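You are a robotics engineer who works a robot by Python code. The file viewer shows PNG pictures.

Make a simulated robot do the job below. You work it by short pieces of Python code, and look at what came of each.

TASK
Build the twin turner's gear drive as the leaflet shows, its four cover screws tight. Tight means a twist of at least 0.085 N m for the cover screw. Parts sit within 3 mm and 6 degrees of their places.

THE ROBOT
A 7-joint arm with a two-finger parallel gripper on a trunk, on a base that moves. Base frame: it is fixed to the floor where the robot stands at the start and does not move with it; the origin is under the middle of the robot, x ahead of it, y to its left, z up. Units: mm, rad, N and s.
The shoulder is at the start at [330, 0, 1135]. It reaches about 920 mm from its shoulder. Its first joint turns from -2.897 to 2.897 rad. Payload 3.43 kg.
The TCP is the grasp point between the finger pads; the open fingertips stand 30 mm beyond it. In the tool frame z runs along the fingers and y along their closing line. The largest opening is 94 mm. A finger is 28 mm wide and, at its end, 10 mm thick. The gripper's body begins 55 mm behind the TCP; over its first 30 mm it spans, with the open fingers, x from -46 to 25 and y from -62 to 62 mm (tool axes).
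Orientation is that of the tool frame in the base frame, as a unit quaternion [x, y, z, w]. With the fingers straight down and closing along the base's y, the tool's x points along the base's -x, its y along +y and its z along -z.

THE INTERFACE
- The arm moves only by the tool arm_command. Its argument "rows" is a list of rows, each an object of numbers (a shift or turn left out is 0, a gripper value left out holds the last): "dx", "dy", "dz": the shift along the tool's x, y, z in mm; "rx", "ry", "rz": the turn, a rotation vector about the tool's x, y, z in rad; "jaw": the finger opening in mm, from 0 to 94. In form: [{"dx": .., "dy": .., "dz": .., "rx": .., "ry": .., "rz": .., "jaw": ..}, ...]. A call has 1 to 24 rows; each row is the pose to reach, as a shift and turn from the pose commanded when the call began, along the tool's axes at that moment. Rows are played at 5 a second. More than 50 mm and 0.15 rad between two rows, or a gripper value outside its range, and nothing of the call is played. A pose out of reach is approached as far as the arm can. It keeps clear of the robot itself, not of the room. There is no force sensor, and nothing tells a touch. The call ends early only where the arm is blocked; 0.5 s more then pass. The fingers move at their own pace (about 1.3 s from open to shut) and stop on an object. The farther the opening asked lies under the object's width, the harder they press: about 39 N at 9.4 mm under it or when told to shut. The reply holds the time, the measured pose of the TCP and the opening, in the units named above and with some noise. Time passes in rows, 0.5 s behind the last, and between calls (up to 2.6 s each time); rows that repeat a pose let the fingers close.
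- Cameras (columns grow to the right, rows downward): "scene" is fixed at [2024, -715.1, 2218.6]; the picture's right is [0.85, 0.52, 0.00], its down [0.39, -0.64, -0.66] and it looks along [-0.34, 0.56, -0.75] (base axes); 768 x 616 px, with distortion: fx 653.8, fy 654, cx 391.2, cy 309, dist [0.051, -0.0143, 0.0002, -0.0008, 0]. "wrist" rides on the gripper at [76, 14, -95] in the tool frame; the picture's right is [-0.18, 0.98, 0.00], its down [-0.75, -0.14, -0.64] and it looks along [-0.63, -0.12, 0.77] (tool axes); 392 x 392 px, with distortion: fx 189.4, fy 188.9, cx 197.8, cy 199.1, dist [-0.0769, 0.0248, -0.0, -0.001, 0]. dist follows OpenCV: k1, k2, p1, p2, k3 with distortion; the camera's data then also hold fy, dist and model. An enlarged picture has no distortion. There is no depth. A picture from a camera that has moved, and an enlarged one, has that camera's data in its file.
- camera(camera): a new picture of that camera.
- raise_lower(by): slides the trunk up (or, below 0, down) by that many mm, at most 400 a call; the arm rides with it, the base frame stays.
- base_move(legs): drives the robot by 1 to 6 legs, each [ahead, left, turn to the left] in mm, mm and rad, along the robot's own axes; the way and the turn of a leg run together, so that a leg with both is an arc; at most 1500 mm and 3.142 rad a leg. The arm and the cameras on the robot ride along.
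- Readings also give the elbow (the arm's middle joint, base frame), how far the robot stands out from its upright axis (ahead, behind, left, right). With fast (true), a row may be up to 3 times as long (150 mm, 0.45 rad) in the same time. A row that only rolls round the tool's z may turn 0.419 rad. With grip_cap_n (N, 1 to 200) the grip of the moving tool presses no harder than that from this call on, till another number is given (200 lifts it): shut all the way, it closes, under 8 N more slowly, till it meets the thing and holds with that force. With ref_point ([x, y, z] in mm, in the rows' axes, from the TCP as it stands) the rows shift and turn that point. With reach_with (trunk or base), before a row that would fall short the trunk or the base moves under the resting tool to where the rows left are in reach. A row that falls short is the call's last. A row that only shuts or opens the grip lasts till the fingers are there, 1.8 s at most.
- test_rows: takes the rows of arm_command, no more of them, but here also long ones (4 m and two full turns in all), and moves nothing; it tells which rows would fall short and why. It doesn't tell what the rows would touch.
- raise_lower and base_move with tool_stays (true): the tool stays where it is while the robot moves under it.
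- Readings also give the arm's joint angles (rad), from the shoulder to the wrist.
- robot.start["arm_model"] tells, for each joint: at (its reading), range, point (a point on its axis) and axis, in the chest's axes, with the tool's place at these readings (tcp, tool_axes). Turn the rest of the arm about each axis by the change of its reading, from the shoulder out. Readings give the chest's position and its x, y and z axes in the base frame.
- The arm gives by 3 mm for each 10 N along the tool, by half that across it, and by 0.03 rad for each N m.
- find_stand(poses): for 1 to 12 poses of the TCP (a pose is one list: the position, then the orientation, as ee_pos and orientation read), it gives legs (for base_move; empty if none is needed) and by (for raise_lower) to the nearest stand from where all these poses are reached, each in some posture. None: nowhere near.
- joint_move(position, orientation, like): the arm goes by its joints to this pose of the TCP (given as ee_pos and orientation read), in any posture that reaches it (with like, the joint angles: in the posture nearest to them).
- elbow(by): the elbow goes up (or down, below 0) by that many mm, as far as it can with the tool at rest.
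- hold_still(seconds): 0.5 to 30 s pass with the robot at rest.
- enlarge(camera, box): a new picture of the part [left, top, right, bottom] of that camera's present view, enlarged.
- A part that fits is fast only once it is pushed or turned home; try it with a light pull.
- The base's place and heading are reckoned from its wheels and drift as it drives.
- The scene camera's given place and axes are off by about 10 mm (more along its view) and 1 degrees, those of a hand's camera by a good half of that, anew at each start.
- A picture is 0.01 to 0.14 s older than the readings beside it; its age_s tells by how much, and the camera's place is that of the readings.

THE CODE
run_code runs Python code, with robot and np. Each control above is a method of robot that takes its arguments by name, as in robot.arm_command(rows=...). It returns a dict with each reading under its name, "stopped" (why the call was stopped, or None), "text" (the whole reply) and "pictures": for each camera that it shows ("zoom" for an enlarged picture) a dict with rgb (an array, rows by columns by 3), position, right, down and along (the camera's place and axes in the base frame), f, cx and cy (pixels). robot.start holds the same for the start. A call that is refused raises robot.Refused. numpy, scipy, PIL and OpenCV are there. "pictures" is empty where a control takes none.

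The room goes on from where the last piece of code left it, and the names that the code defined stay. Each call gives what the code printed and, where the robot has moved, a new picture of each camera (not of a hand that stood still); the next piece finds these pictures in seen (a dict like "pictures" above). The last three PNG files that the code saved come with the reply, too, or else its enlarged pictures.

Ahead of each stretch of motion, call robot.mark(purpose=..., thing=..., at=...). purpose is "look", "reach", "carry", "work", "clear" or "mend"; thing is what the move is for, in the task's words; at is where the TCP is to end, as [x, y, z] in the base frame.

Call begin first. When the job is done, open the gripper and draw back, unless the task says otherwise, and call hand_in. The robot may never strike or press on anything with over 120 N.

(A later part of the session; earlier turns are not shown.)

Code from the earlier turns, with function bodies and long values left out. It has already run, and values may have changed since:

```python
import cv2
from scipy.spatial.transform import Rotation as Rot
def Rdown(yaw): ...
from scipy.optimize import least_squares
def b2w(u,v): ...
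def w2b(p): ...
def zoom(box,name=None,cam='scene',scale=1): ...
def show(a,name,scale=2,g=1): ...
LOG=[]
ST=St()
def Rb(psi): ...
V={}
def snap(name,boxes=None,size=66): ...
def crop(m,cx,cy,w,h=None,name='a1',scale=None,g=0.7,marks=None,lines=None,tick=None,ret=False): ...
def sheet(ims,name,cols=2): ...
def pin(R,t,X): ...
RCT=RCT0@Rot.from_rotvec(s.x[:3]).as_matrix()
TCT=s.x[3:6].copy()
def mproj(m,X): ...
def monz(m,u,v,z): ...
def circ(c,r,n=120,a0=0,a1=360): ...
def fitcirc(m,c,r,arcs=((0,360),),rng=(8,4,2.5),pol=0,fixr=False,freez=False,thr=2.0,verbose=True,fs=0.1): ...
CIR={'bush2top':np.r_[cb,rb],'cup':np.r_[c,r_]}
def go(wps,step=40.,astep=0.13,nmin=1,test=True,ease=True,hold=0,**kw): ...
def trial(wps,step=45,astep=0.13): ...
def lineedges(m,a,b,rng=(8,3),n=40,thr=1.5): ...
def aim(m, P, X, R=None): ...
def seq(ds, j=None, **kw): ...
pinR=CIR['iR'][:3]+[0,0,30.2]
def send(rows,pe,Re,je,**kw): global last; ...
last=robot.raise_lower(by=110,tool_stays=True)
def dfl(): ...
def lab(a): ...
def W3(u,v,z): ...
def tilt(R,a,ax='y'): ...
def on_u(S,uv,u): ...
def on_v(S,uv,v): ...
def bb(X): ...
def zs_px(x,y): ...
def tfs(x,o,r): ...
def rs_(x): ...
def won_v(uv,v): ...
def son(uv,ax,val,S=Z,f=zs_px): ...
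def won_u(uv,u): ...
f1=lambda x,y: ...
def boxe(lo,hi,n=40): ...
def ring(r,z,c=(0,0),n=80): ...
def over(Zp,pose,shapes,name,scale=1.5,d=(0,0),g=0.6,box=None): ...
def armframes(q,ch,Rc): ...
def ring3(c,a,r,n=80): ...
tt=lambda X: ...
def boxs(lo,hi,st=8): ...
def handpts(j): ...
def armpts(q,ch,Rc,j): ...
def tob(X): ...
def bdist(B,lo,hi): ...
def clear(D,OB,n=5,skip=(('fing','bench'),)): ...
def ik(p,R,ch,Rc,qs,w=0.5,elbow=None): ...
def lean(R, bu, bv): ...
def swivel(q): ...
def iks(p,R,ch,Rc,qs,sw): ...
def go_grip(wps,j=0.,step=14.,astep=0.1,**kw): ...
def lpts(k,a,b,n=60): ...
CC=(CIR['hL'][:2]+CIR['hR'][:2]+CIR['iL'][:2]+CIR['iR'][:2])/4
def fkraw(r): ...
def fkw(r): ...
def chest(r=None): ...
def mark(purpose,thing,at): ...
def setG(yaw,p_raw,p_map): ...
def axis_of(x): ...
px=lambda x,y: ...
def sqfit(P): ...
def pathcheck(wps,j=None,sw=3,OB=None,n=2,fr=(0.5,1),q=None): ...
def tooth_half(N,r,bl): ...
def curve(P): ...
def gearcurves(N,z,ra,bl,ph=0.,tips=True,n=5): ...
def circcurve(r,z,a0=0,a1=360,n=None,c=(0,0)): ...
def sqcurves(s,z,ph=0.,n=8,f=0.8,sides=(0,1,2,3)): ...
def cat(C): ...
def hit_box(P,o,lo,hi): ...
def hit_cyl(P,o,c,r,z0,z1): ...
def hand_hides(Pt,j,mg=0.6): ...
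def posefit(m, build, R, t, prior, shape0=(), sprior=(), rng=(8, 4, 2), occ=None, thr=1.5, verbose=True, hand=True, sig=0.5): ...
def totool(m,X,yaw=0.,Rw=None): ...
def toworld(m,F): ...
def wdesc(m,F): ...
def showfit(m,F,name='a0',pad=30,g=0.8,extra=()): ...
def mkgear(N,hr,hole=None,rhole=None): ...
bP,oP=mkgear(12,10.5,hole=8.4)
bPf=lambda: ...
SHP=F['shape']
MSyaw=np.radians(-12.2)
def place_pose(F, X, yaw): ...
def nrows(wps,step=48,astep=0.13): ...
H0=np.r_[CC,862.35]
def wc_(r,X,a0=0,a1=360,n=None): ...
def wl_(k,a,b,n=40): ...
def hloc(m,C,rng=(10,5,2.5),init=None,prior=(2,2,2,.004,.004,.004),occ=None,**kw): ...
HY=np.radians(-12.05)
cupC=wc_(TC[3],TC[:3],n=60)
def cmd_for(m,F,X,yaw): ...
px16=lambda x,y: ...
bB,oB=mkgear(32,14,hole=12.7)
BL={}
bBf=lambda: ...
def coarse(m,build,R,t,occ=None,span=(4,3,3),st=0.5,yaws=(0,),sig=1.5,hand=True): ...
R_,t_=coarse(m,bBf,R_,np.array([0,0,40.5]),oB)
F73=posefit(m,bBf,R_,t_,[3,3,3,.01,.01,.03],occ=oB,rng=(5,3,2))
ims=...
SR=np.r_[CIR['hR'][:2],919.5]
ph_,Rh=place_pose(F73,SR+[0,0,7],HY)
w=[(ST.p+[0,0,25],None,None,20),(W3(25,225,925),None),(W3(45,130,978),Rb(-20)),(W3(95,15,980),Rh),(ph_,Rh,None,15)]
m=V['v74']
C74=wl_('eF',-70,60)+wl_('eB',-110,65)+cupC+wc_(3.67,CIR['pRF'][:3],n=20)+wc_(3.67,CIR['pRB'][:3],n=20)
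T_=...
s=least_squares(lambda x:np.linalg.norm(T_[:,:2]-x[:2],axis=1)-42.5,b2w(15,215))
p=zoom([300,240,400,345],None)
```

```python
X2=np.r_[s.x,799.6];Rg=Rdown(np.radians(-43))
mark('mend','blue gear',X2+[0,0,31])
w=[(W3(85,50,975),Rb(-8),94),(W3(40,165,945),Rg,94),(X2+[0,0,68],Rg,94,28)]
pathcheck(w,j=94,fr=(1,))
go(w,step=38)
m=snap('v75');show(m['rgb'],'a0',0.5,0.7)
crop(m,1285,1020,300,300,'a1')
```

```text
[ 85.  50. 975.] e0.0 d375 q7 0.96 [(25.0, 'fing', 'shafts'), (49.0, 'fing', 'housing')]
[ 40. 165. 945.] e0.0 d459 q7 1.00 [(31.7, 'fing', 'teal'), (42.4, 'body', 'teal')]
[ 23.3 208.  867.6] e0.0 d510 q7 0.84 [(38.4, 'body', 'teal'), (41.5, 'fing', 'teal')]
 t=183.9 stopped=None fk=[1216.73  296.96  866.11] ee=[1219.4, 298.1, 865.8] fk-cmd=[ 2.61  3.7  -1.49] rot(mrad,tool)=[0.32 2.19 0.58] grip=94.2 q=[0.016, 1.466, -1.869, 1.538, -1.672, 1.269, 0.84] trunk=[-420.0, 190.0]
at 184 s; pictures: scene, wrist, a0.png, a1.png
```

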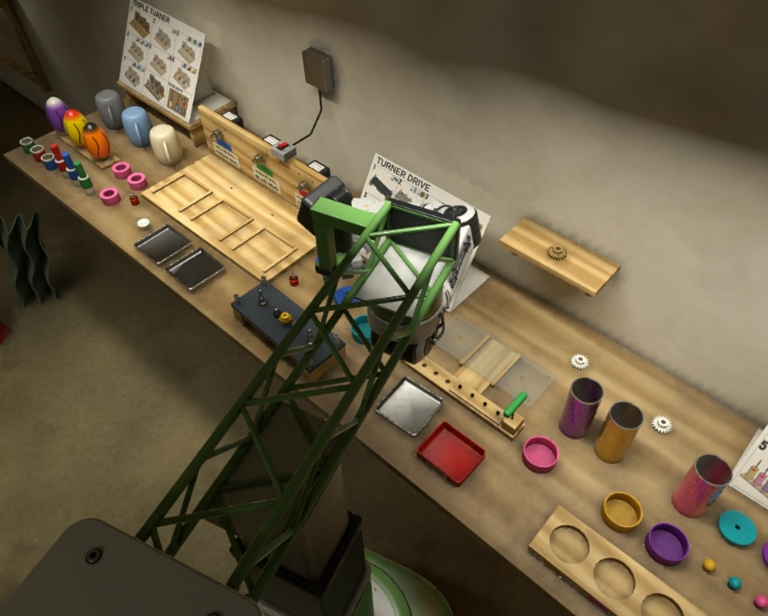

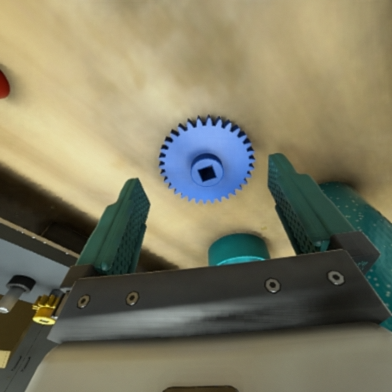

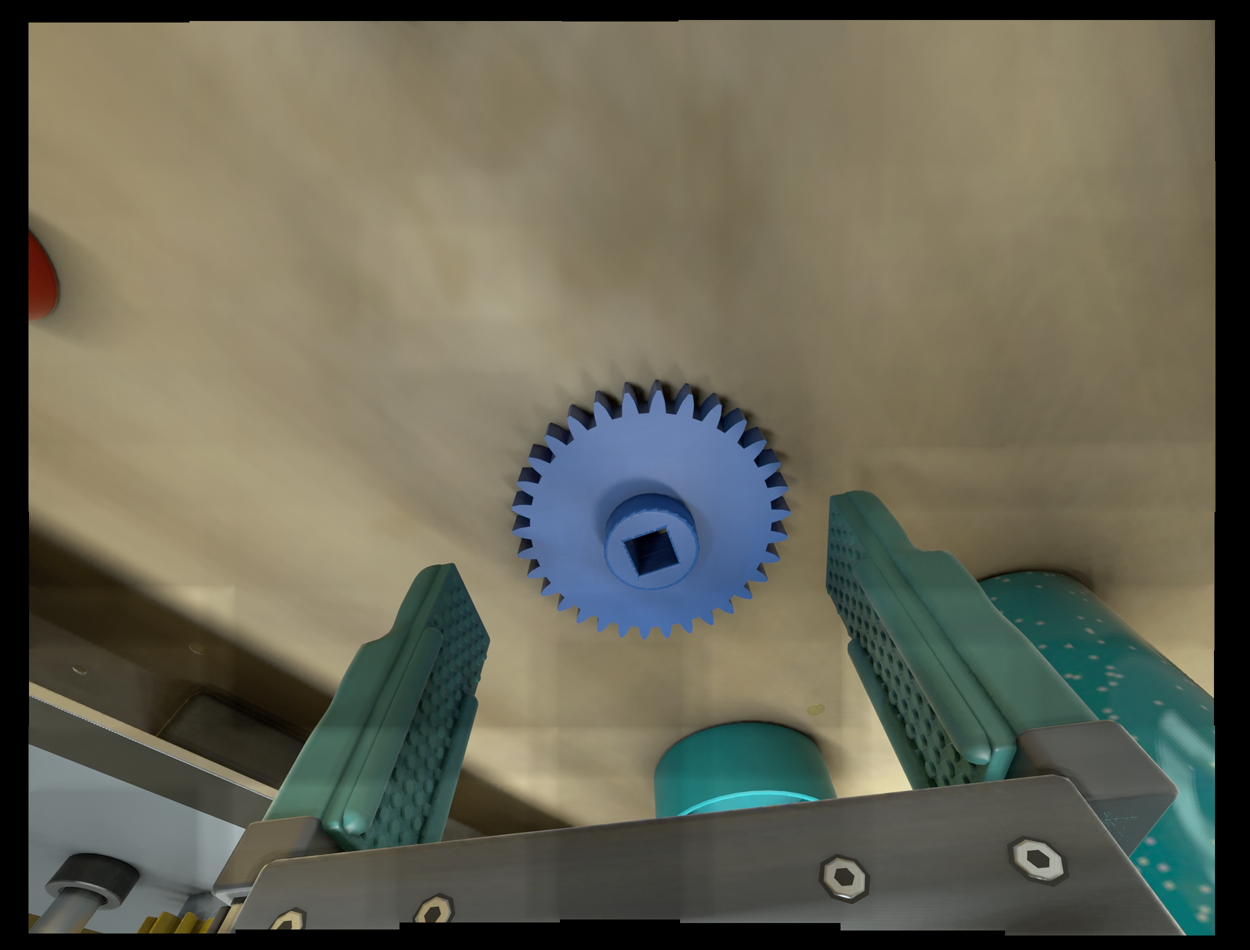

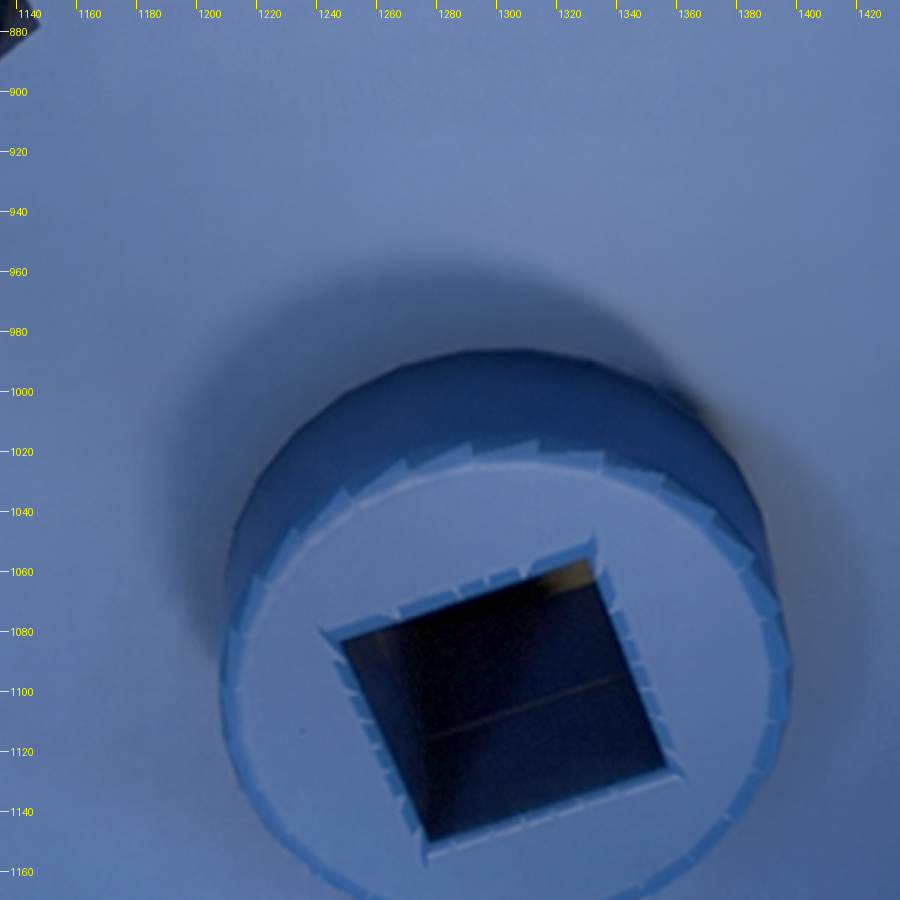

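```python
m=V['v75']
s_=sqfit([monz(m,*uv,819.6) for uv in [(1248,1083),(1330,1055),(1357,1124),(1278,1150)]]);print(s_)
R_,t_=totool(m,np.r_[s_[0],799.5],np.radians(s_[2]))
F75=posefit(m,bBf,R_,t_,[3,3,2,.004,.004,.03],occ=oB,rng=(7,4,2));print(wdesc(m,F75));showfit(m,F75,'a1')
Rw,Xw=toworld(m,F75);y0=np.arctan2(Rw[1,0],Rw[0,0])
Rg=Rdown(y0-np.radians(5.625))
pa=Xw+[0,0,31.3];pc,Rcm=aim(m,(0,0,31.3),Xw,Rg);off=pc-pa;print(off)
go([(pa+off*0.7+[0,0,20],Rcm),(pa+off*0.7+[0,0,13],Rcm)],step=10)
m=snap('v76',[(110,90,300,280)])
R_,t_=totool(m,Xw,y0);R_,t_=coarse(m,bBf,R_,t_,oB,span=(3,3,2))
F76=posefit(m,bBf,R_,t_,[3,3,2,.004,.004,.03],occ=oB,rng=(5,3,2));print(wdesc(m,F76))
```

```text
(array([1220.7 ,  296.53]), np.float64(12.61406096745005), np.float64(-32.603583817449504))
posefit v75 t [-2.61  2.42 65.28] drot deg [-0.11  0.16 -0.2 ] shape [] n 481/483/485 rms 0.29
(array([1220.18,  297.03,  800.82]), 'yaw -32.80', 'tilt', array([0.19, 0.01]))
[-2.61 -3.7   1.49]
 t=184.9 stopped=None fk=[1218.73  296.    844.62] ee=[1223.0, 298.0, 844.3] fk-cmd=[ 0.38  1.56 -1.54] rot(mrad,tool)=[1.64 2.97 1.65] grip=94.2 q=[0.012, 1.436, -1.895, 1.518, -1.695, 1.241, 0.756] trunk=[-420.0, 190.0]
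posefit v76 t [-0.58  1.09 44.  ] drot deg [-0.09  0.1   0.03] shape [] n 477/483/486 rms 0.34
(array([1219.8 ,  296.47,  800.61]), 'yaw -32.77', 'tilt', array([0.13, 0.02]))
at 185 s; pictures: scene, wrist, a1.png
```

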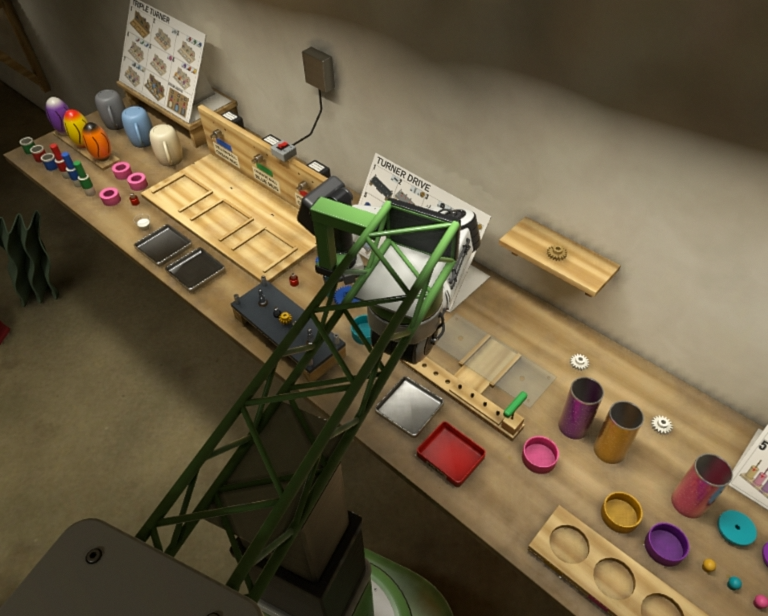

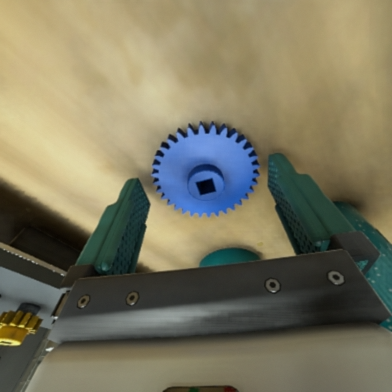

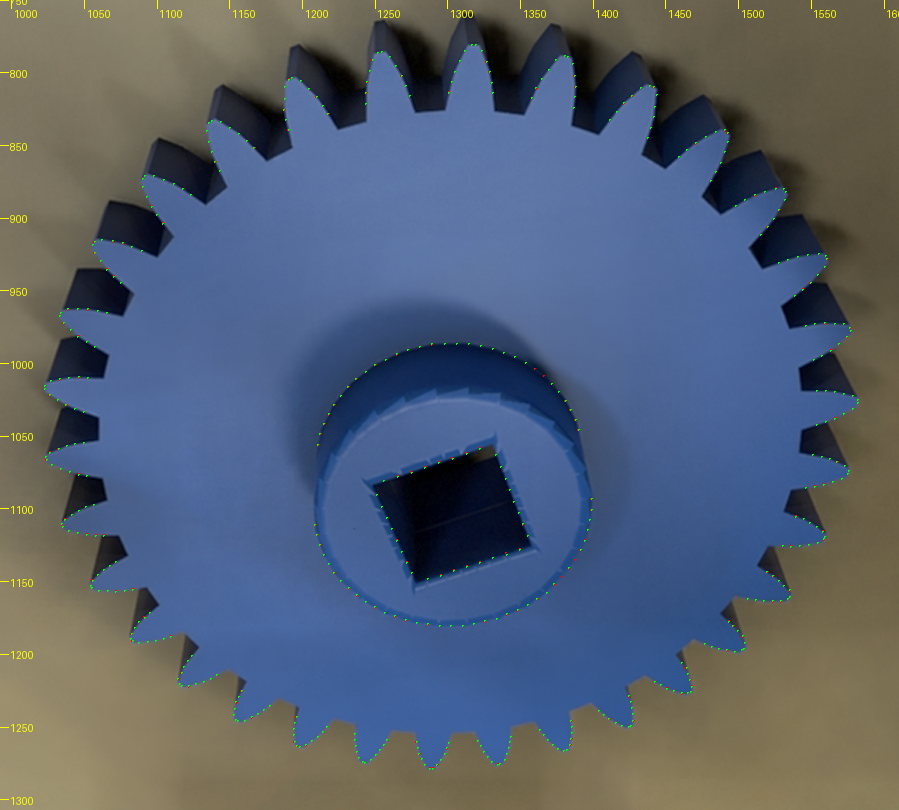

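```python
d=F76['t']-[0,0,31.1]
seq([d*[1,1,0.45],d*[1,1,0.85],d],j=0)
m=snap('v77',[(110,90,300,280)])
R_,t_=coarse(m,bBf,F76['R'],np.array([0,0,31.1]),oB,span=(2,2,2))
F77=posefit(m,bBf,R_,t_,[3,3,2,.02,.02,.03],occ=oB,rng=(5,3,2));print(wdesc(m,F77))
go((ST.p+[0,0,12],None),step=6,hold=2)
m=snap('v78',[(110,90,300,280)])
R_,t_=coarse(m,bBf,F77['R'],F77['t'],oB,span=(2,2,4))
F78=posefit(m,bBf,R_,t_,[3,3,2,.02,.02,.03],occ=oB,rng=(5,3,2));print(wdesc(m,F78));showfit(m,F78,pad=80)
```

```text
t=186.9 stopped=None fk=[1219.4   297.34  832.02] ee=[1223.6, 297.5, 831.6] fk-cmd=[-0.1   2.42 -1.24] rot(mrad,tool)=[3.49 1.37 2.16] grip=82.9 q=[0.009, 1.417, -1.908, 1.497, -1.705, 1.225, 0.745] trunk=[-420.0, 190.0]
posefit v77 t [-0.71  0.06 31.39] drot deg [ 0.11  0.05 -0.01] shape [] n 446/454/462 rms 0.35
(array([1219.96,  296.85,  800.63]), 'yaw -32.81', 'tilt', array([0.11, 0.04]))
 t=187.8 stopped=None fk=[1219.78  297.41  844.01] ee=[1224.4, 298.4, 843.0] fk-cmd=[ 0.28  2.49 -1.25] rot(mrad,tool)=[4.06 3.31 0.97] grip=82.9 q=[0.016, 1.436, -1.897, 1.517, -1.693, 1.237, 0.75] trunk=[-420.0, 190.0]
posefit v78 t [-0.72  0.06 31.4 ] drot deg [ 0.    0.01 -0.  ] shape [] n 438/449/462 rms 0.35
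(array([1220.28,  296.94,  812.61]), 'yaw -32.74', 'tilt', array([ 0.23, -0.01]))
at 188 s; pictures: scene, wrist, a0.png
```

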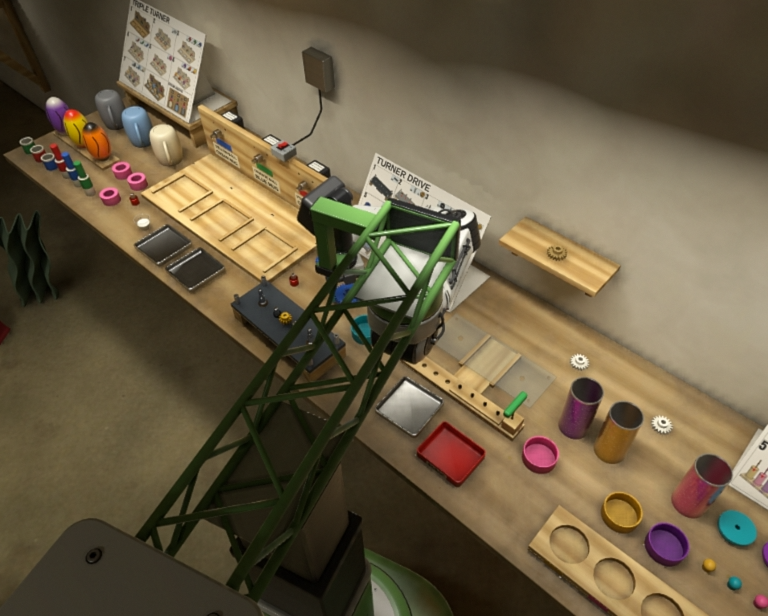

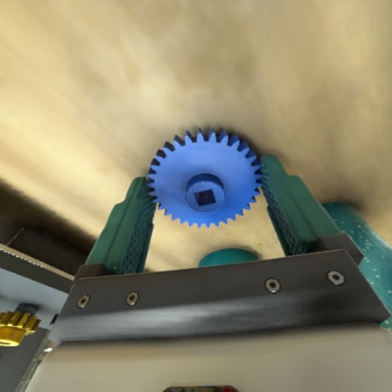

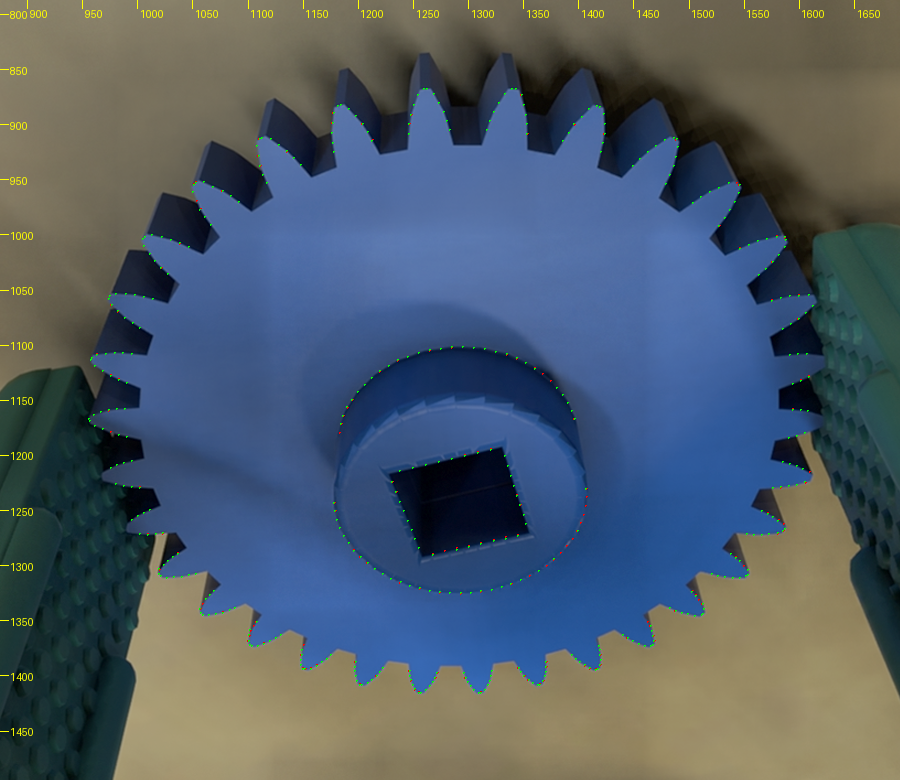

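```python
ph_,Rh=place_pose(F78,SR+[0,0,7],HY)
mark('carry','blue gear',ph_-[0,0,54])
w=[(W3(25,195,905),None),(W3(45,135,960),Rb(-18)),(W3(92,25,968),Rh),(ph_,Rh,None,15)]
go(w,step=26)
assert last['grip_width']>80
m=snap('v79');show(m['rgb'],'a0',0.5,0.7)
m74=V['v74']
crop(m74,1280,965,200,220,'a1',lines=[mproj(m74,np.vstack([c[0] for c in sqcurves(s,z,HY,n=14,f=1)])+[*CIR['hR'][:2],0]) for s,z in ((12,872.6),(12,891),(8,905.5))]+[mproj(m74,circ(np.r_[CIR['hR'][:2],905],5.75,50)),mproj(m74,circ(np.r_[CIR['hR'][:2],872.3],10,50))])
```

```text
t=190.9 stopped=None fk=[1259.92   71.14  956.9 ] ee=[1257.1, 72.1, 955.7] fk-cmd=[ 0.66 -0.45 -1.  ] rot(mrad,tool)=[ 1.19  0.52 -4.56] grip=82.9 q=[-0.187, 1.578, -1.778, 2.112, -1.67, 1.388, 1.148] trunk=[-420.0, 190.0]
at 191 s; pictures: scene, wrist, a0.png, a1.png
```

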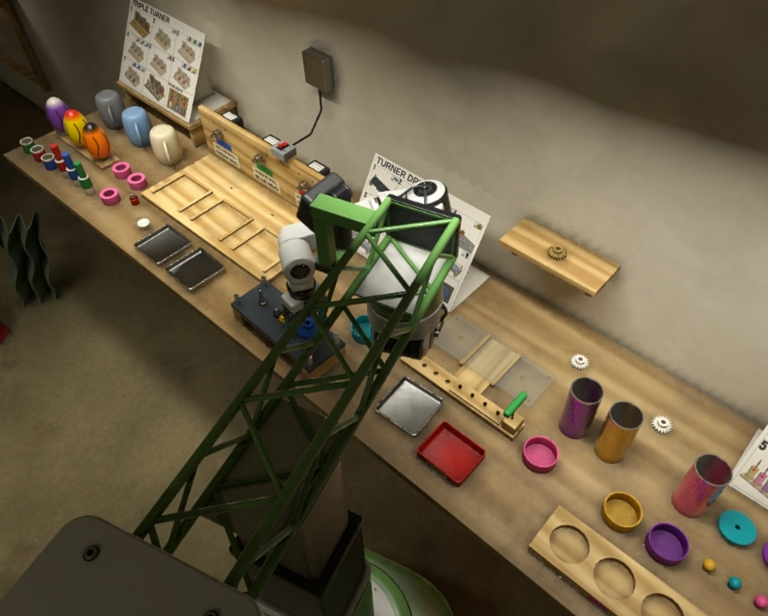

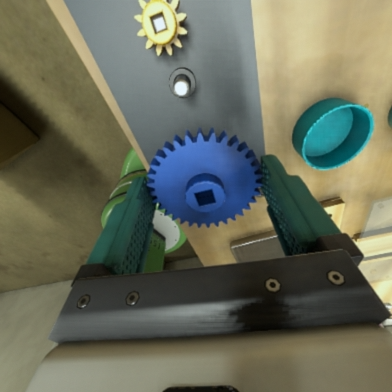

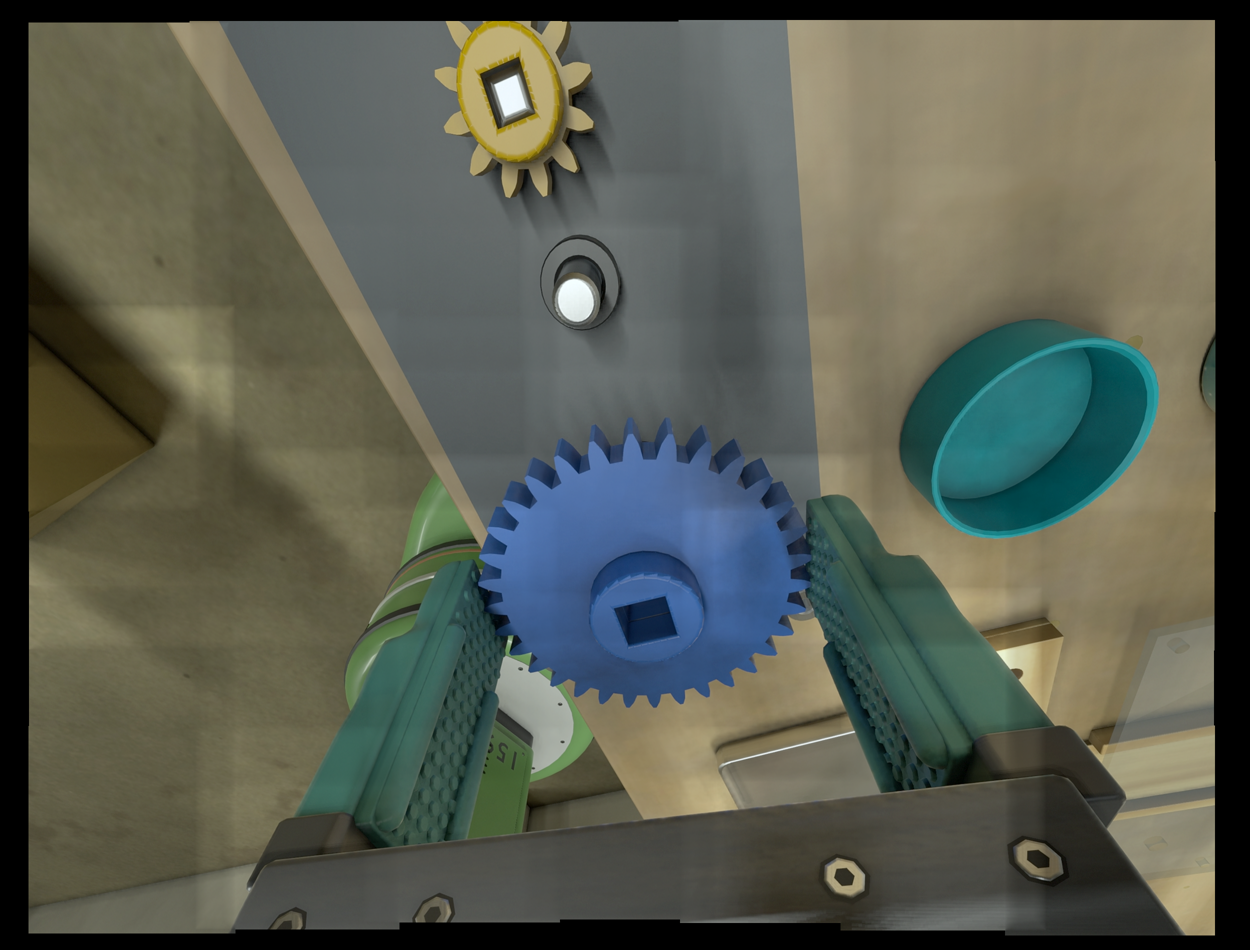

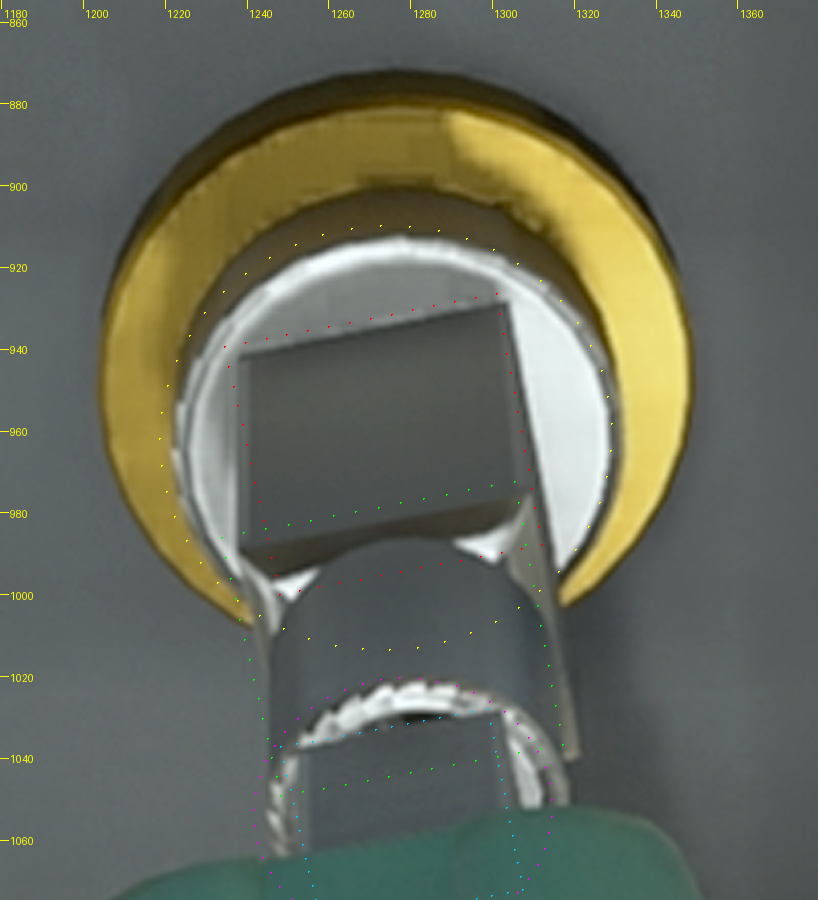

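```python
def edge_center(m,a,b,z,s):
    A,B=monz(m,*a,z),monz(m,*b,z);t=(B-A)/np.linalg.norm(B-A);n=np.array([t[1],-t[0],0]);return ((A+B)/2+n*s/2).round(2),round(np.linalg.norm(B-A),2),round(np.degrees(np.arctan2(n[1],n[0])),2)
print(edge_center(m74,(1238,941.5),(1303.5,928.5),872.6,12),edge_center(m74,(1254.5,1037),(1302,1028),905.5,8),edge_center(m74,(1238.5,989.5),(1309,975.5),891.5,12))
E,a,b,sd=lineedges(m74,(1243,940.5),(1299,929.4),(4,2));print(edge_center(m74,a,b,872.6,12))
c,r_,E=fitcirc(m74,np.r_[CIR['hR'][:2],866.35],13.0,arcs=((60,290),));c,r_,E=fitcirc(m74,np.r_[CIR['hR'][:2],862.35],13.2,arcs=((120,215),),fixr=True)
c,r_,E=fitcirc(m74,pinR,4.6)
R_,t_=totool(m74,np.r_[CC,872.4],MSyaw);FP74=posefit(m74,bPf,R_,t_,[1,1,.3,.002,.002,.03],occ=oP,rng=(8,4,2));print(wdesc(m74,FP74))
m=V['v79']
Rw,Xw=toworld(m74,FP74);pinC=[(P@Rw.T+Xw-H0,T@Rw.T) for P,T in gearcurves(12,10,SHP[0],SHP[1])]
C79=wl_('eF',-70,20)+wl_('eB',-110,10)+cupC+wc_(r_,c,n=30)+pinC
FH=hloc(m,C79)
F79=posefit(m,bBf,F78['R'],F78['t'],[1,1,1,.02,.02,.03],occ=oB,rng=(5,3,2));print(wdesc(m,F79),toworld(m,F79)[1]-SR)
crop(m,1250,700,1900,1300,'a1',g=0.7,lines=[FH['uv'],FH['e']],scale=0.65)
```

```text
(array([1260.6 ,   71.72,  872.6 ]), np.float64(11.86), np.float64(-11.9)) (array([1260.31,   72.07,  905.5 ]), np.float64(7.51), np.float64(-11.72)) (array([1260.63,   71.91,  891.5 ]), np.float64(11.8), np.float64(-11.55))
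(array([1260.54,   71.8 ,  872.6 ]), np.float64(10.13), np.float64(-11.79))
circle v74 [1260.54   71.78  866.35] d=26.39 n 70 / 70 rms 0.026
circle v74 [1260.34   71.78  862.35] d=26.40 n 31 / 31 rms 0.048
circle v74 [1199.1    84.9   892.52] d=8.91 n 101 / 101 rms 0.054
posefit v74 t [99.1  -2.01 93.96] drot deg [ 0.2  -0.2   0.03] shape [] n 164/179/195 rms 0.48
(array([1160.95,   92.28,  871.61]), 'yaw -12.17', 'tilt', array([-0.24, -0.16]))
posefit v79 t [-1.35 -0.52  0.62] drot deg [0.05 0.09 0.12] shape [] n 240/257/263 rms 0.37
  tool [1258.79   72.04  957.51] tool-fk [-1.13  0.91  0.61] tool-cmd [-0.47  0.45 -0.39] rot-fk deg [-0.05 -0.09 -0.12]
posefit v79 t [-0.81  0.04 31.53] drot deg [-0.06 -0.01 -0.02] shape [] n 439/447/462 rms 0.38
(array([1259.64,   71.71,  925.99]), 'yaw -11.93', 'tilt', array([-0.03,  0.17])) [-0.37  0.34  6.49]
at 191 s; pictures: a1.png
```

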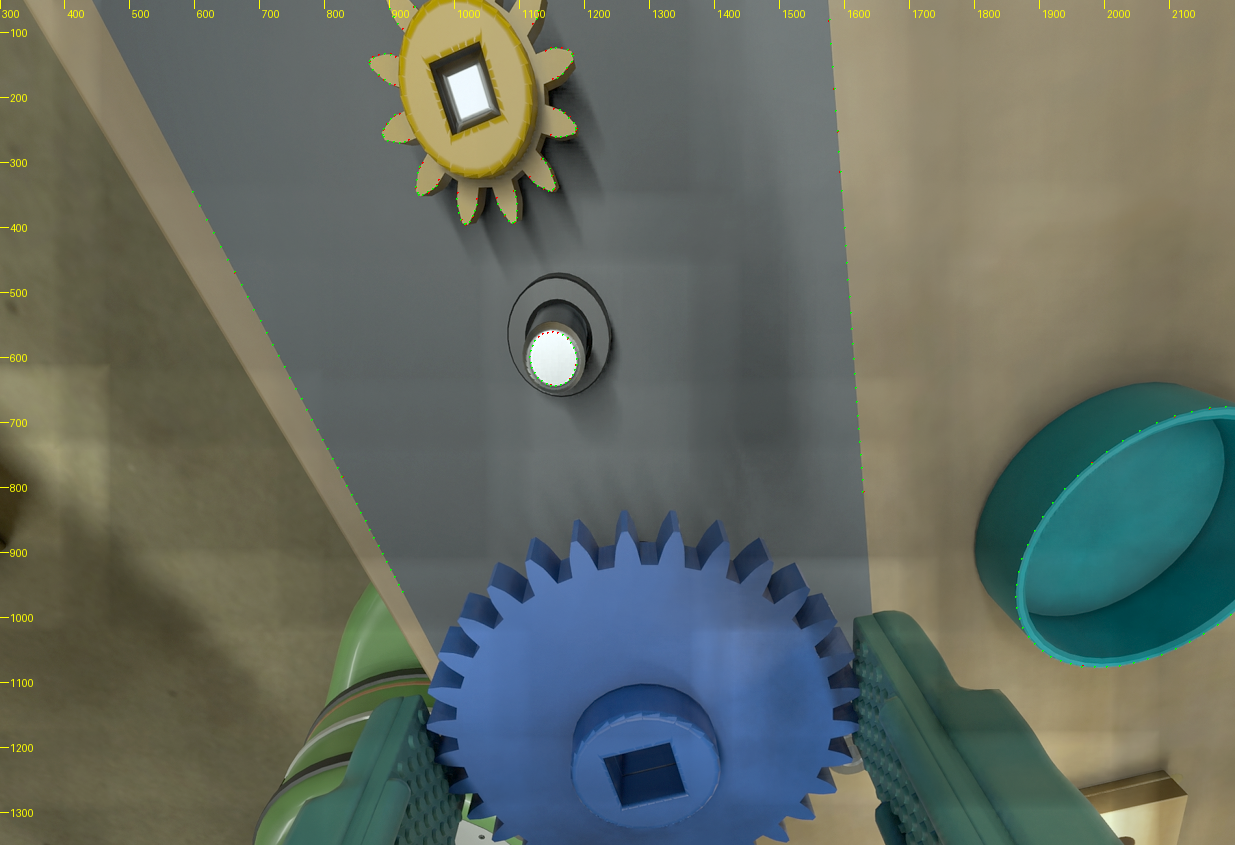

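```python
SRx=np.array([1260.55,71.85,0.]);YR=np.radians(-11.95)
pc,Rcm=cmd_for(m,F79,SRx+[0,0,909],YR)
go([(pc+[0,0,11],Rcm),(pc,Rcm)],step=5)
d0=dfl()
m=snap('v80')
FH=hloc(m,C79,init='v79',rng=(8,4,2))
F80=posefit(m,bBf,F79['R'],F79['t'],[1,1,1,.02,.02,.03],occ=oB,rng=(5,3,2));print(wdesc(m,F80),toworld(m,F80)[1]-SRx)
```

```text
t=192.2 stopped=None fk=[1261.58   71.42  939.07] ee=[1259.5, 73.2, 939.5] fk-cmd=[ 1.4  -0.22 -1.85] rot(mrad,tool)=[ 5.07 -1.38 -3.75] grip=82.9 q=[-0.187, 1.552, -1.813, 2.105, -1.709, 1.37, 1.15] trunk=[-425.0, 185.0]
posefit v80 t [ 0.1   0.02 -0.05] drot deg [ 0.01  0.03 -0.07] shape [] n 233/237/254 rms 0.43
  tool [1260.54   72.28  939.63] tool-fk [-1.04  0.86  0.56] tool-cmd [ 0.35  0.64 -1.28] rot-fk deg [-0.07 -0.12 -0.05]
posefit v80 t [-0.81  0.04 31.52] drot deg [ 0.01 -0.01  0.01] shape [] n 434/443/462 rms 0.37
(array([1261.41,   71.9 ,  908.12]), 'yaw -11.92', 'tilt', array([-0.09,  0.25])) [  0.86   0.05 908.12]
at 192 s; pictures: scene, wrist, 2636_zoom.png, 2637_zoom.png, 2638_zoom.png
```

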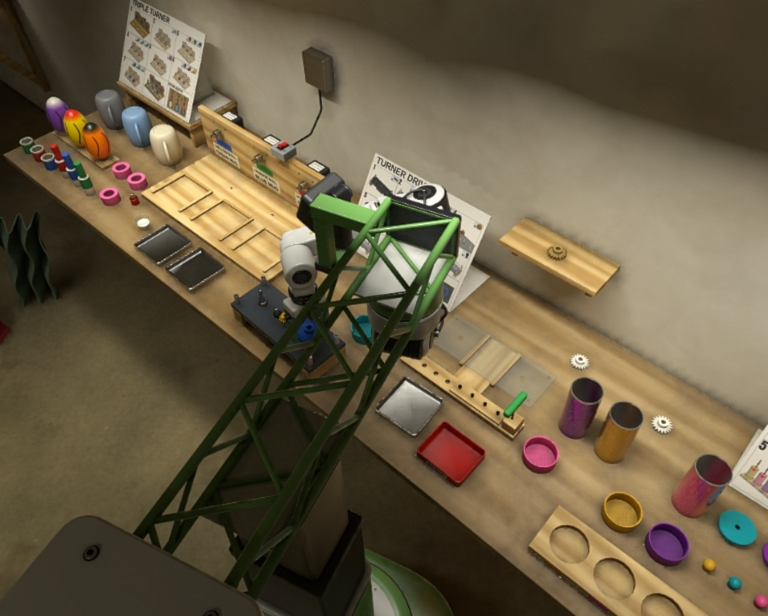

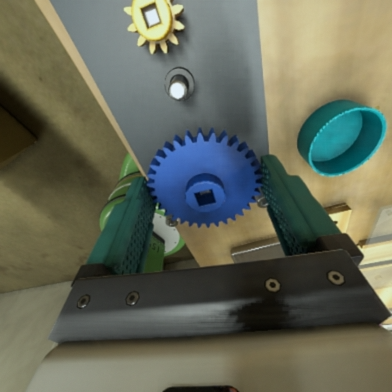

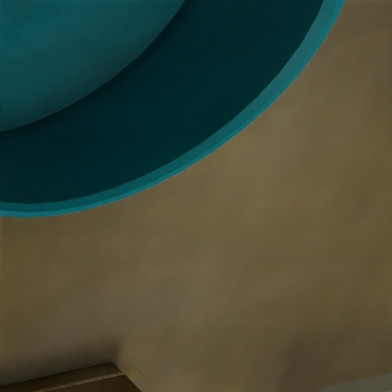

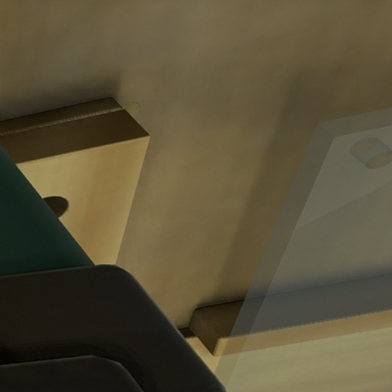

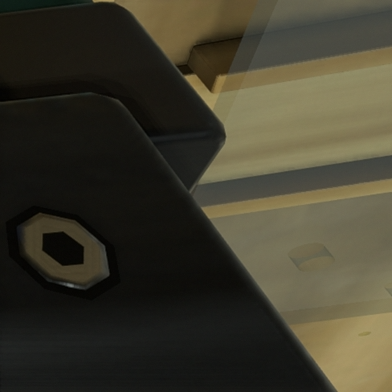

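```python
pc,Rcm=cmd_for(m,F80,SRx+[0,0,887],YR)
go([(pc+[0,0,20.5],Rcm,None,1.5),(pc,Rcm)],step=3.6)
m=snap('v81')
FH=hloc(m,C79,init='v80',rng=(8,4,2))
F81=posefit(m,bBf,F80['R'],F80['t'],[1,1,1,.02,.02,.03],occ=oB,rng=(6,3,2));print(wdesc(m,F81),toworld(m,F81)[1]-SRx,dfl()-d0);showfit(m,F81,pad=40)
```

```text
t=194.1 stopped=None fk=[1260.65   70.19  919.21] ee=[1258.8, 71.6, 919.2] fk-cmd=[ 1.28 -1.26 -0.59] rot(mrad,tool)=[ 3.71  1.95 -5.15] grip=82.9 q=[-0.199, 1.524, -1.85, 2.091, -1.758, 1.353, 1.159] trunk=[-425.0, 185.0]
posefit v81 t [-0.26 -0.19  0.05] drot deg [-0.02 -0.04  0.04] shape [] n 207/211/227 rms 0.43
  tool [1259.42   71.3   919.82] tool-fk [-1.23  1.11  0.61] tool-cmd [ 0.05 -0.15  0.02] rot-fk deg [-0.05 -0.08 -0.09]
posefit v81 t [-0.8   0.05 31.49] drot deg [ 0.   -0.02  0.  ] shape [] n 428/444/462 rms 0.37
(array([1260.13,   71.16,  888.32]), 'yaw -11.91', 'tilt', array([ 0.18, -0.15])) [ -0.42  -0.69 888.32] [-0.21 -1.03 -1.27]
at 194 s; pictures: scene, wrist, a0.png
```

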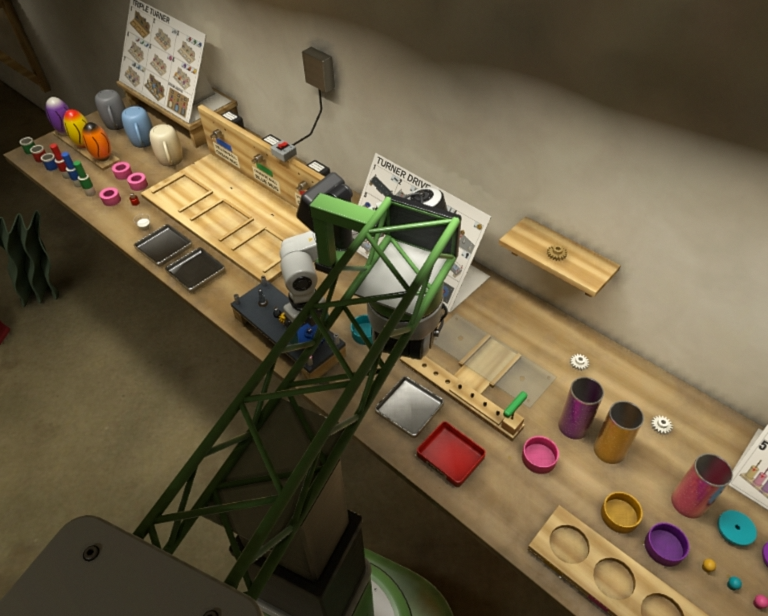

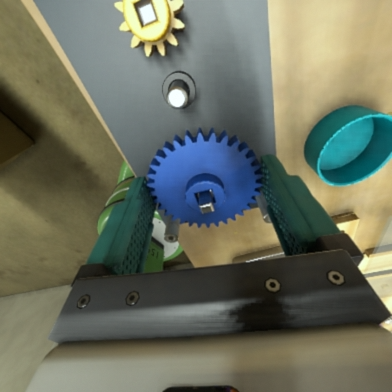

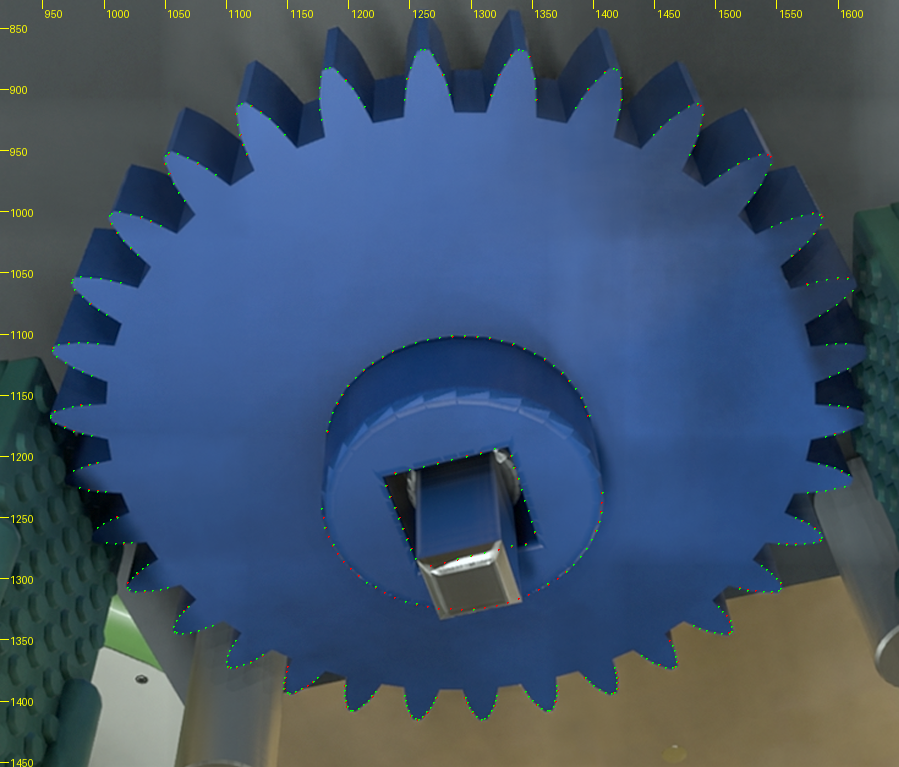

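```python
d0=dfl()
go((ST.p+[0.2,0.4,-17.8],None),step=4.5)
m=snap('v82')
FH=hloc(m,C79,init='v81',rng=(8,4,2))
F82=posefit(m,bBf,F81['R'],F81['t'],[1,1,1,.02,.02,.03],occ=oB,rng=(6,3,2));print(wdesc(m,F82),toworld(m,F82)[1]-SRx,dfl()-d0);showfit(m,F82,pad=40)
```

```text
t=195.3 stopped=None fk=[1260.68   71.51  903.26] ee=[1259.7, 73.8, 902.7] fk-cmd=[ 1.11 -0.34  1.27] rot(mrad,tool)=[ 2.82  0.61 -5.71] grip=82.9 q=[-0.201, 1.501, -1.88, 2.073, -1.789, 1.337, 1.152] trunk=[-425.0, 185.0]
posefit v82 t [ 0.14  0.23 -0.06] drot deg [ 0.07 -0.04  0.01] shape [] n 181/191/213 rms 0.45
  tool [1259.51   72.36  903.81] tool-fk [-1.17  0.85  0.55] tool-cmd [-0.06  0.51  1.82] rot-fk deg [-0.12 -0.04 -0.09]
posefit v82 t [-0.79  0.06 31.41] drot deg [-0.02 -0.09  0.  ] shape [] n 411/424/462 rms 0.34
(array([1260.24,   72.2 ,  872.4 ]), 'yaw -11.88', 'tilt', array([ 0.04, -0.06])) [ -0.31   0.35 872.4 ] [ 0.44  0.83 -1.85]
at 195 s; pictures: scene, wrist, a0.png
```

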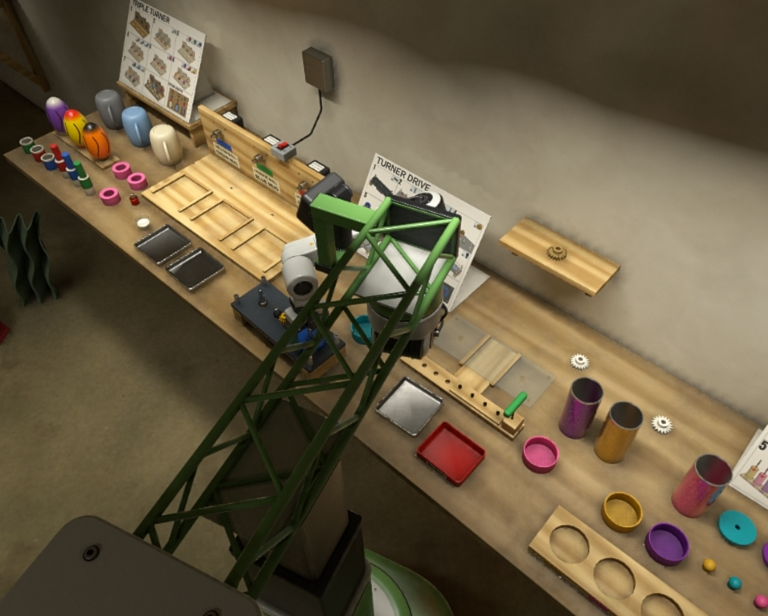

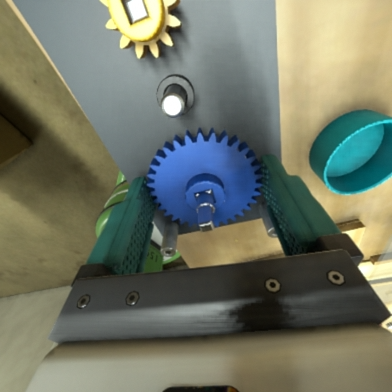

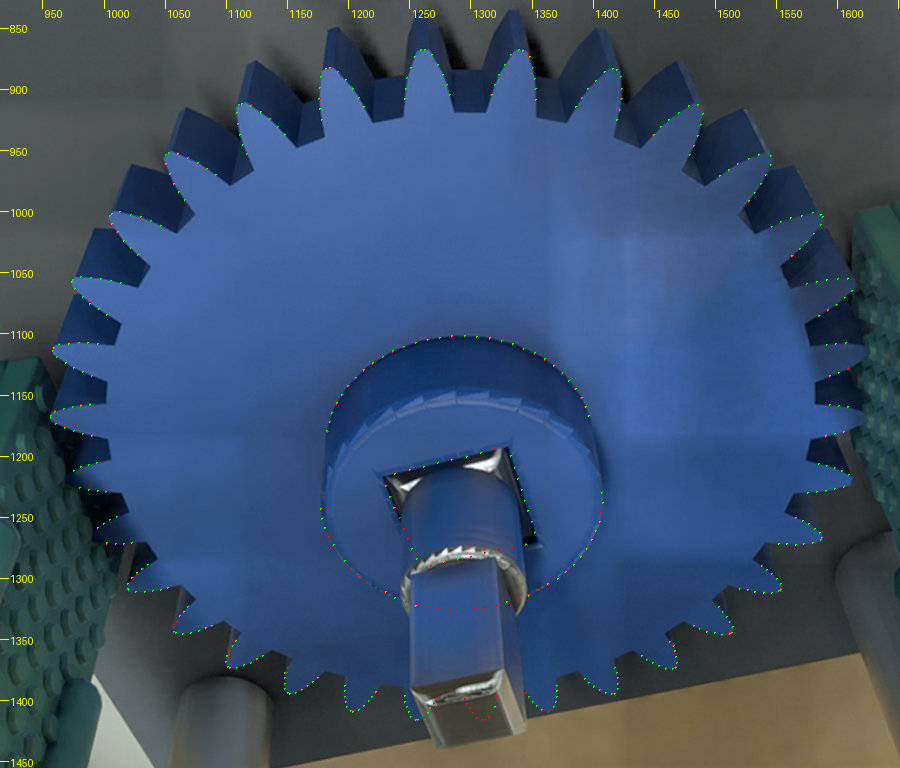

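```python
BR=toworld(m,F82)
mark('clear','blue gear',ST.p+[0,0,58])
send([dict(dz=-1.8,jaw=94.)],ST.p+[0,0,1.8],ST.R,94.)
go([(ST.p+[0,0,14],None,None,14),(ST.p+[0,0,56],None,None,28)],ease=False)
X1=BL['b1'][1]+[3,0,0];X1[2]=800.3;y1=np.radians(-8.8);Rg=Rdown(y1-np.radians(5.625))
mark('reach','blue gear',X1+[0,0,31])
w=[(W3(55,70,962),None),(W3(-85,230,925),Rg),(X1+[0,0,58],Rg,None,28)]
pathcheck(w,j=94,fr=(0.5,1))
print(trial(w+[(X1+[0,0,30],Rg)]))
```

```text
t=196.0 stopped=None fk=[1259.66   72.75  901.89] ee=[1258.0, 75.1, 901.0] fk-cmd=[ 0.09  0.9  -1.91] rot(mrad,tool)=[ 4.31 -0.1   3.96] grip=94.1 q=[-0.199, 1.499, -1.881, 2.068, -1.789, 1.335, 1.155] trunk=[-425.0, 185.0]
 t=197.0 stopped=None fk=[1260.3    69.78  957.46] ee=[1258.8, 69.9, 957.8] fk-cmd=[ 0.73 -2.06 -2.34] rot(mrad,tool)=[ 3.01 -0.09  3.71] grip=94.1 q=[-0.192, 1.58, -1.777, 2.117, -1.674, 1.391, 1.168] trunk=[-425.0, 185.0]
[ 80.   33.7 960.9] e0.0 d381 q7 1.00 [(10.6, 'fing', 'shafts'), (34.6, 'fing', 'housing')]
[ 55.  70. 962.] e0.0 d413 q7 0.85 [(11.7, 'fing', 'shafts'), (35.7, 'fing', 'housing')]
[-15.  150.  943.5] e0.0 d506 q7 0.50 [(27.9, 'fing', 'housing'), (74.0, 'fing', 'shafts')]
[-85. 230. 925.] e0.0 d604 q7 0.13 [(92.7, 'fing', 'leaf0'), (96.9, 'cam', 'upright')]
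[-100.4  255.4  891.6] e0.0 d635 q7 0.00 [(54.7, 'fing', 'leaf0'), (71.5, 'cam', 'upright')]
[-115.9  280.8  858.3] e0.0 d668 q7 -0.16 [(22.8, 'fing', 'leaf0'), (46.1, 'cam', 'upright')]
every row is in reach
at 197 s; pictures: scene, wrist
```

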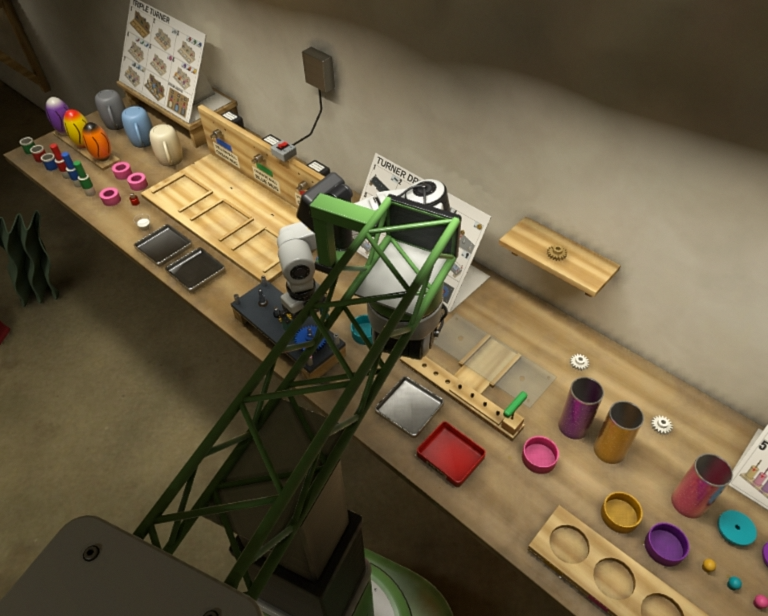

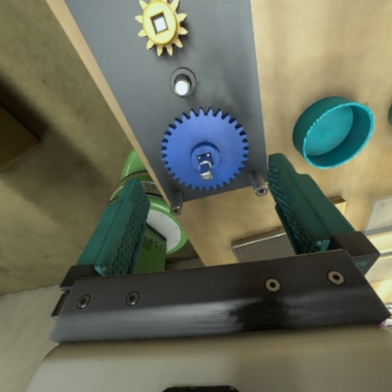

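```python
m=snap('v83')
FH=hloc(m,C79+wc_(3.67,CIR['pRF'][:3],n=20)+wc_(3.67,CIR['pRB'][:3],n=20),init='v82',rng=(8,4,2))
R_,t_=totool(m,BR[1],Rw=BR[0]);F83=posefit(m,bBf,R_,t_,[1,1,1,.01,.01,.03],occ=oB,rng=(6,3,2));print(wdesc(m,F83));BR=toworld(m,F83)
go(w,step=40)
m=snap('v84',[(110,70,300,280)])
R_,t_=totool(m,X1,y1);R_,t_=coarse(m,bBf,R_,t_,oB,span=(5,5,2),st=0.7)
F84=posefit(m,bBf,R_,t_,[3,3,2,.004,.004,.03],occ=oB,rng=(6,3,2));print(wdesc(m,F84));showfit(m,F84)
```

```text
posefit v83 t [-0.34  0.03  0.42] drot deg [-0.07 -0.06 -0.02] shape [] n 262/278/303 rms 0.43
  tool [1258.79   70.71  958.43] tool-fk [-1.51  0.93  0.97] tool-cmd [-0.78 -1.13 -1.37] rot-fk deg [-0.05  0.01 -0.08]
posefit v83 t [-0.82  1.84 85.91] drot deg [-0.12 -0.1  -0.37] shape [] n 466/476/486 rms 0.26
(array([1260.01,   72.35,  872.52]), 'yaw -12.25', 'tilt', array([-0.03,  0.08]))
 t=199.8 stopped=None fk=[1088.9   387.17  858.82] ee=[1093.5, 392.8, 858.8] fk-cmd=[-0.15 -0.98  0.52] rot(mrad,tool)=[ 2.55 -2.12 -1.88] grip=94.1 q=[-0.393, 1.377, -1.768, 0.651, -1.531, 1.3, -0.157] trunk=[-425.0, 185.0]
posefit v84 t [-0.33 -0.83 58.47] drot deg [-0.02  0.1  -0.06] shape [] n 469/484/486 rms 0.31
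(array([1089.1 ,  386.11,  800.35]), 'yaw -8.86', 'tilt', array([0.1 , 0.01]))
at 200 s; pictures: scene, wrist, a0.png
```

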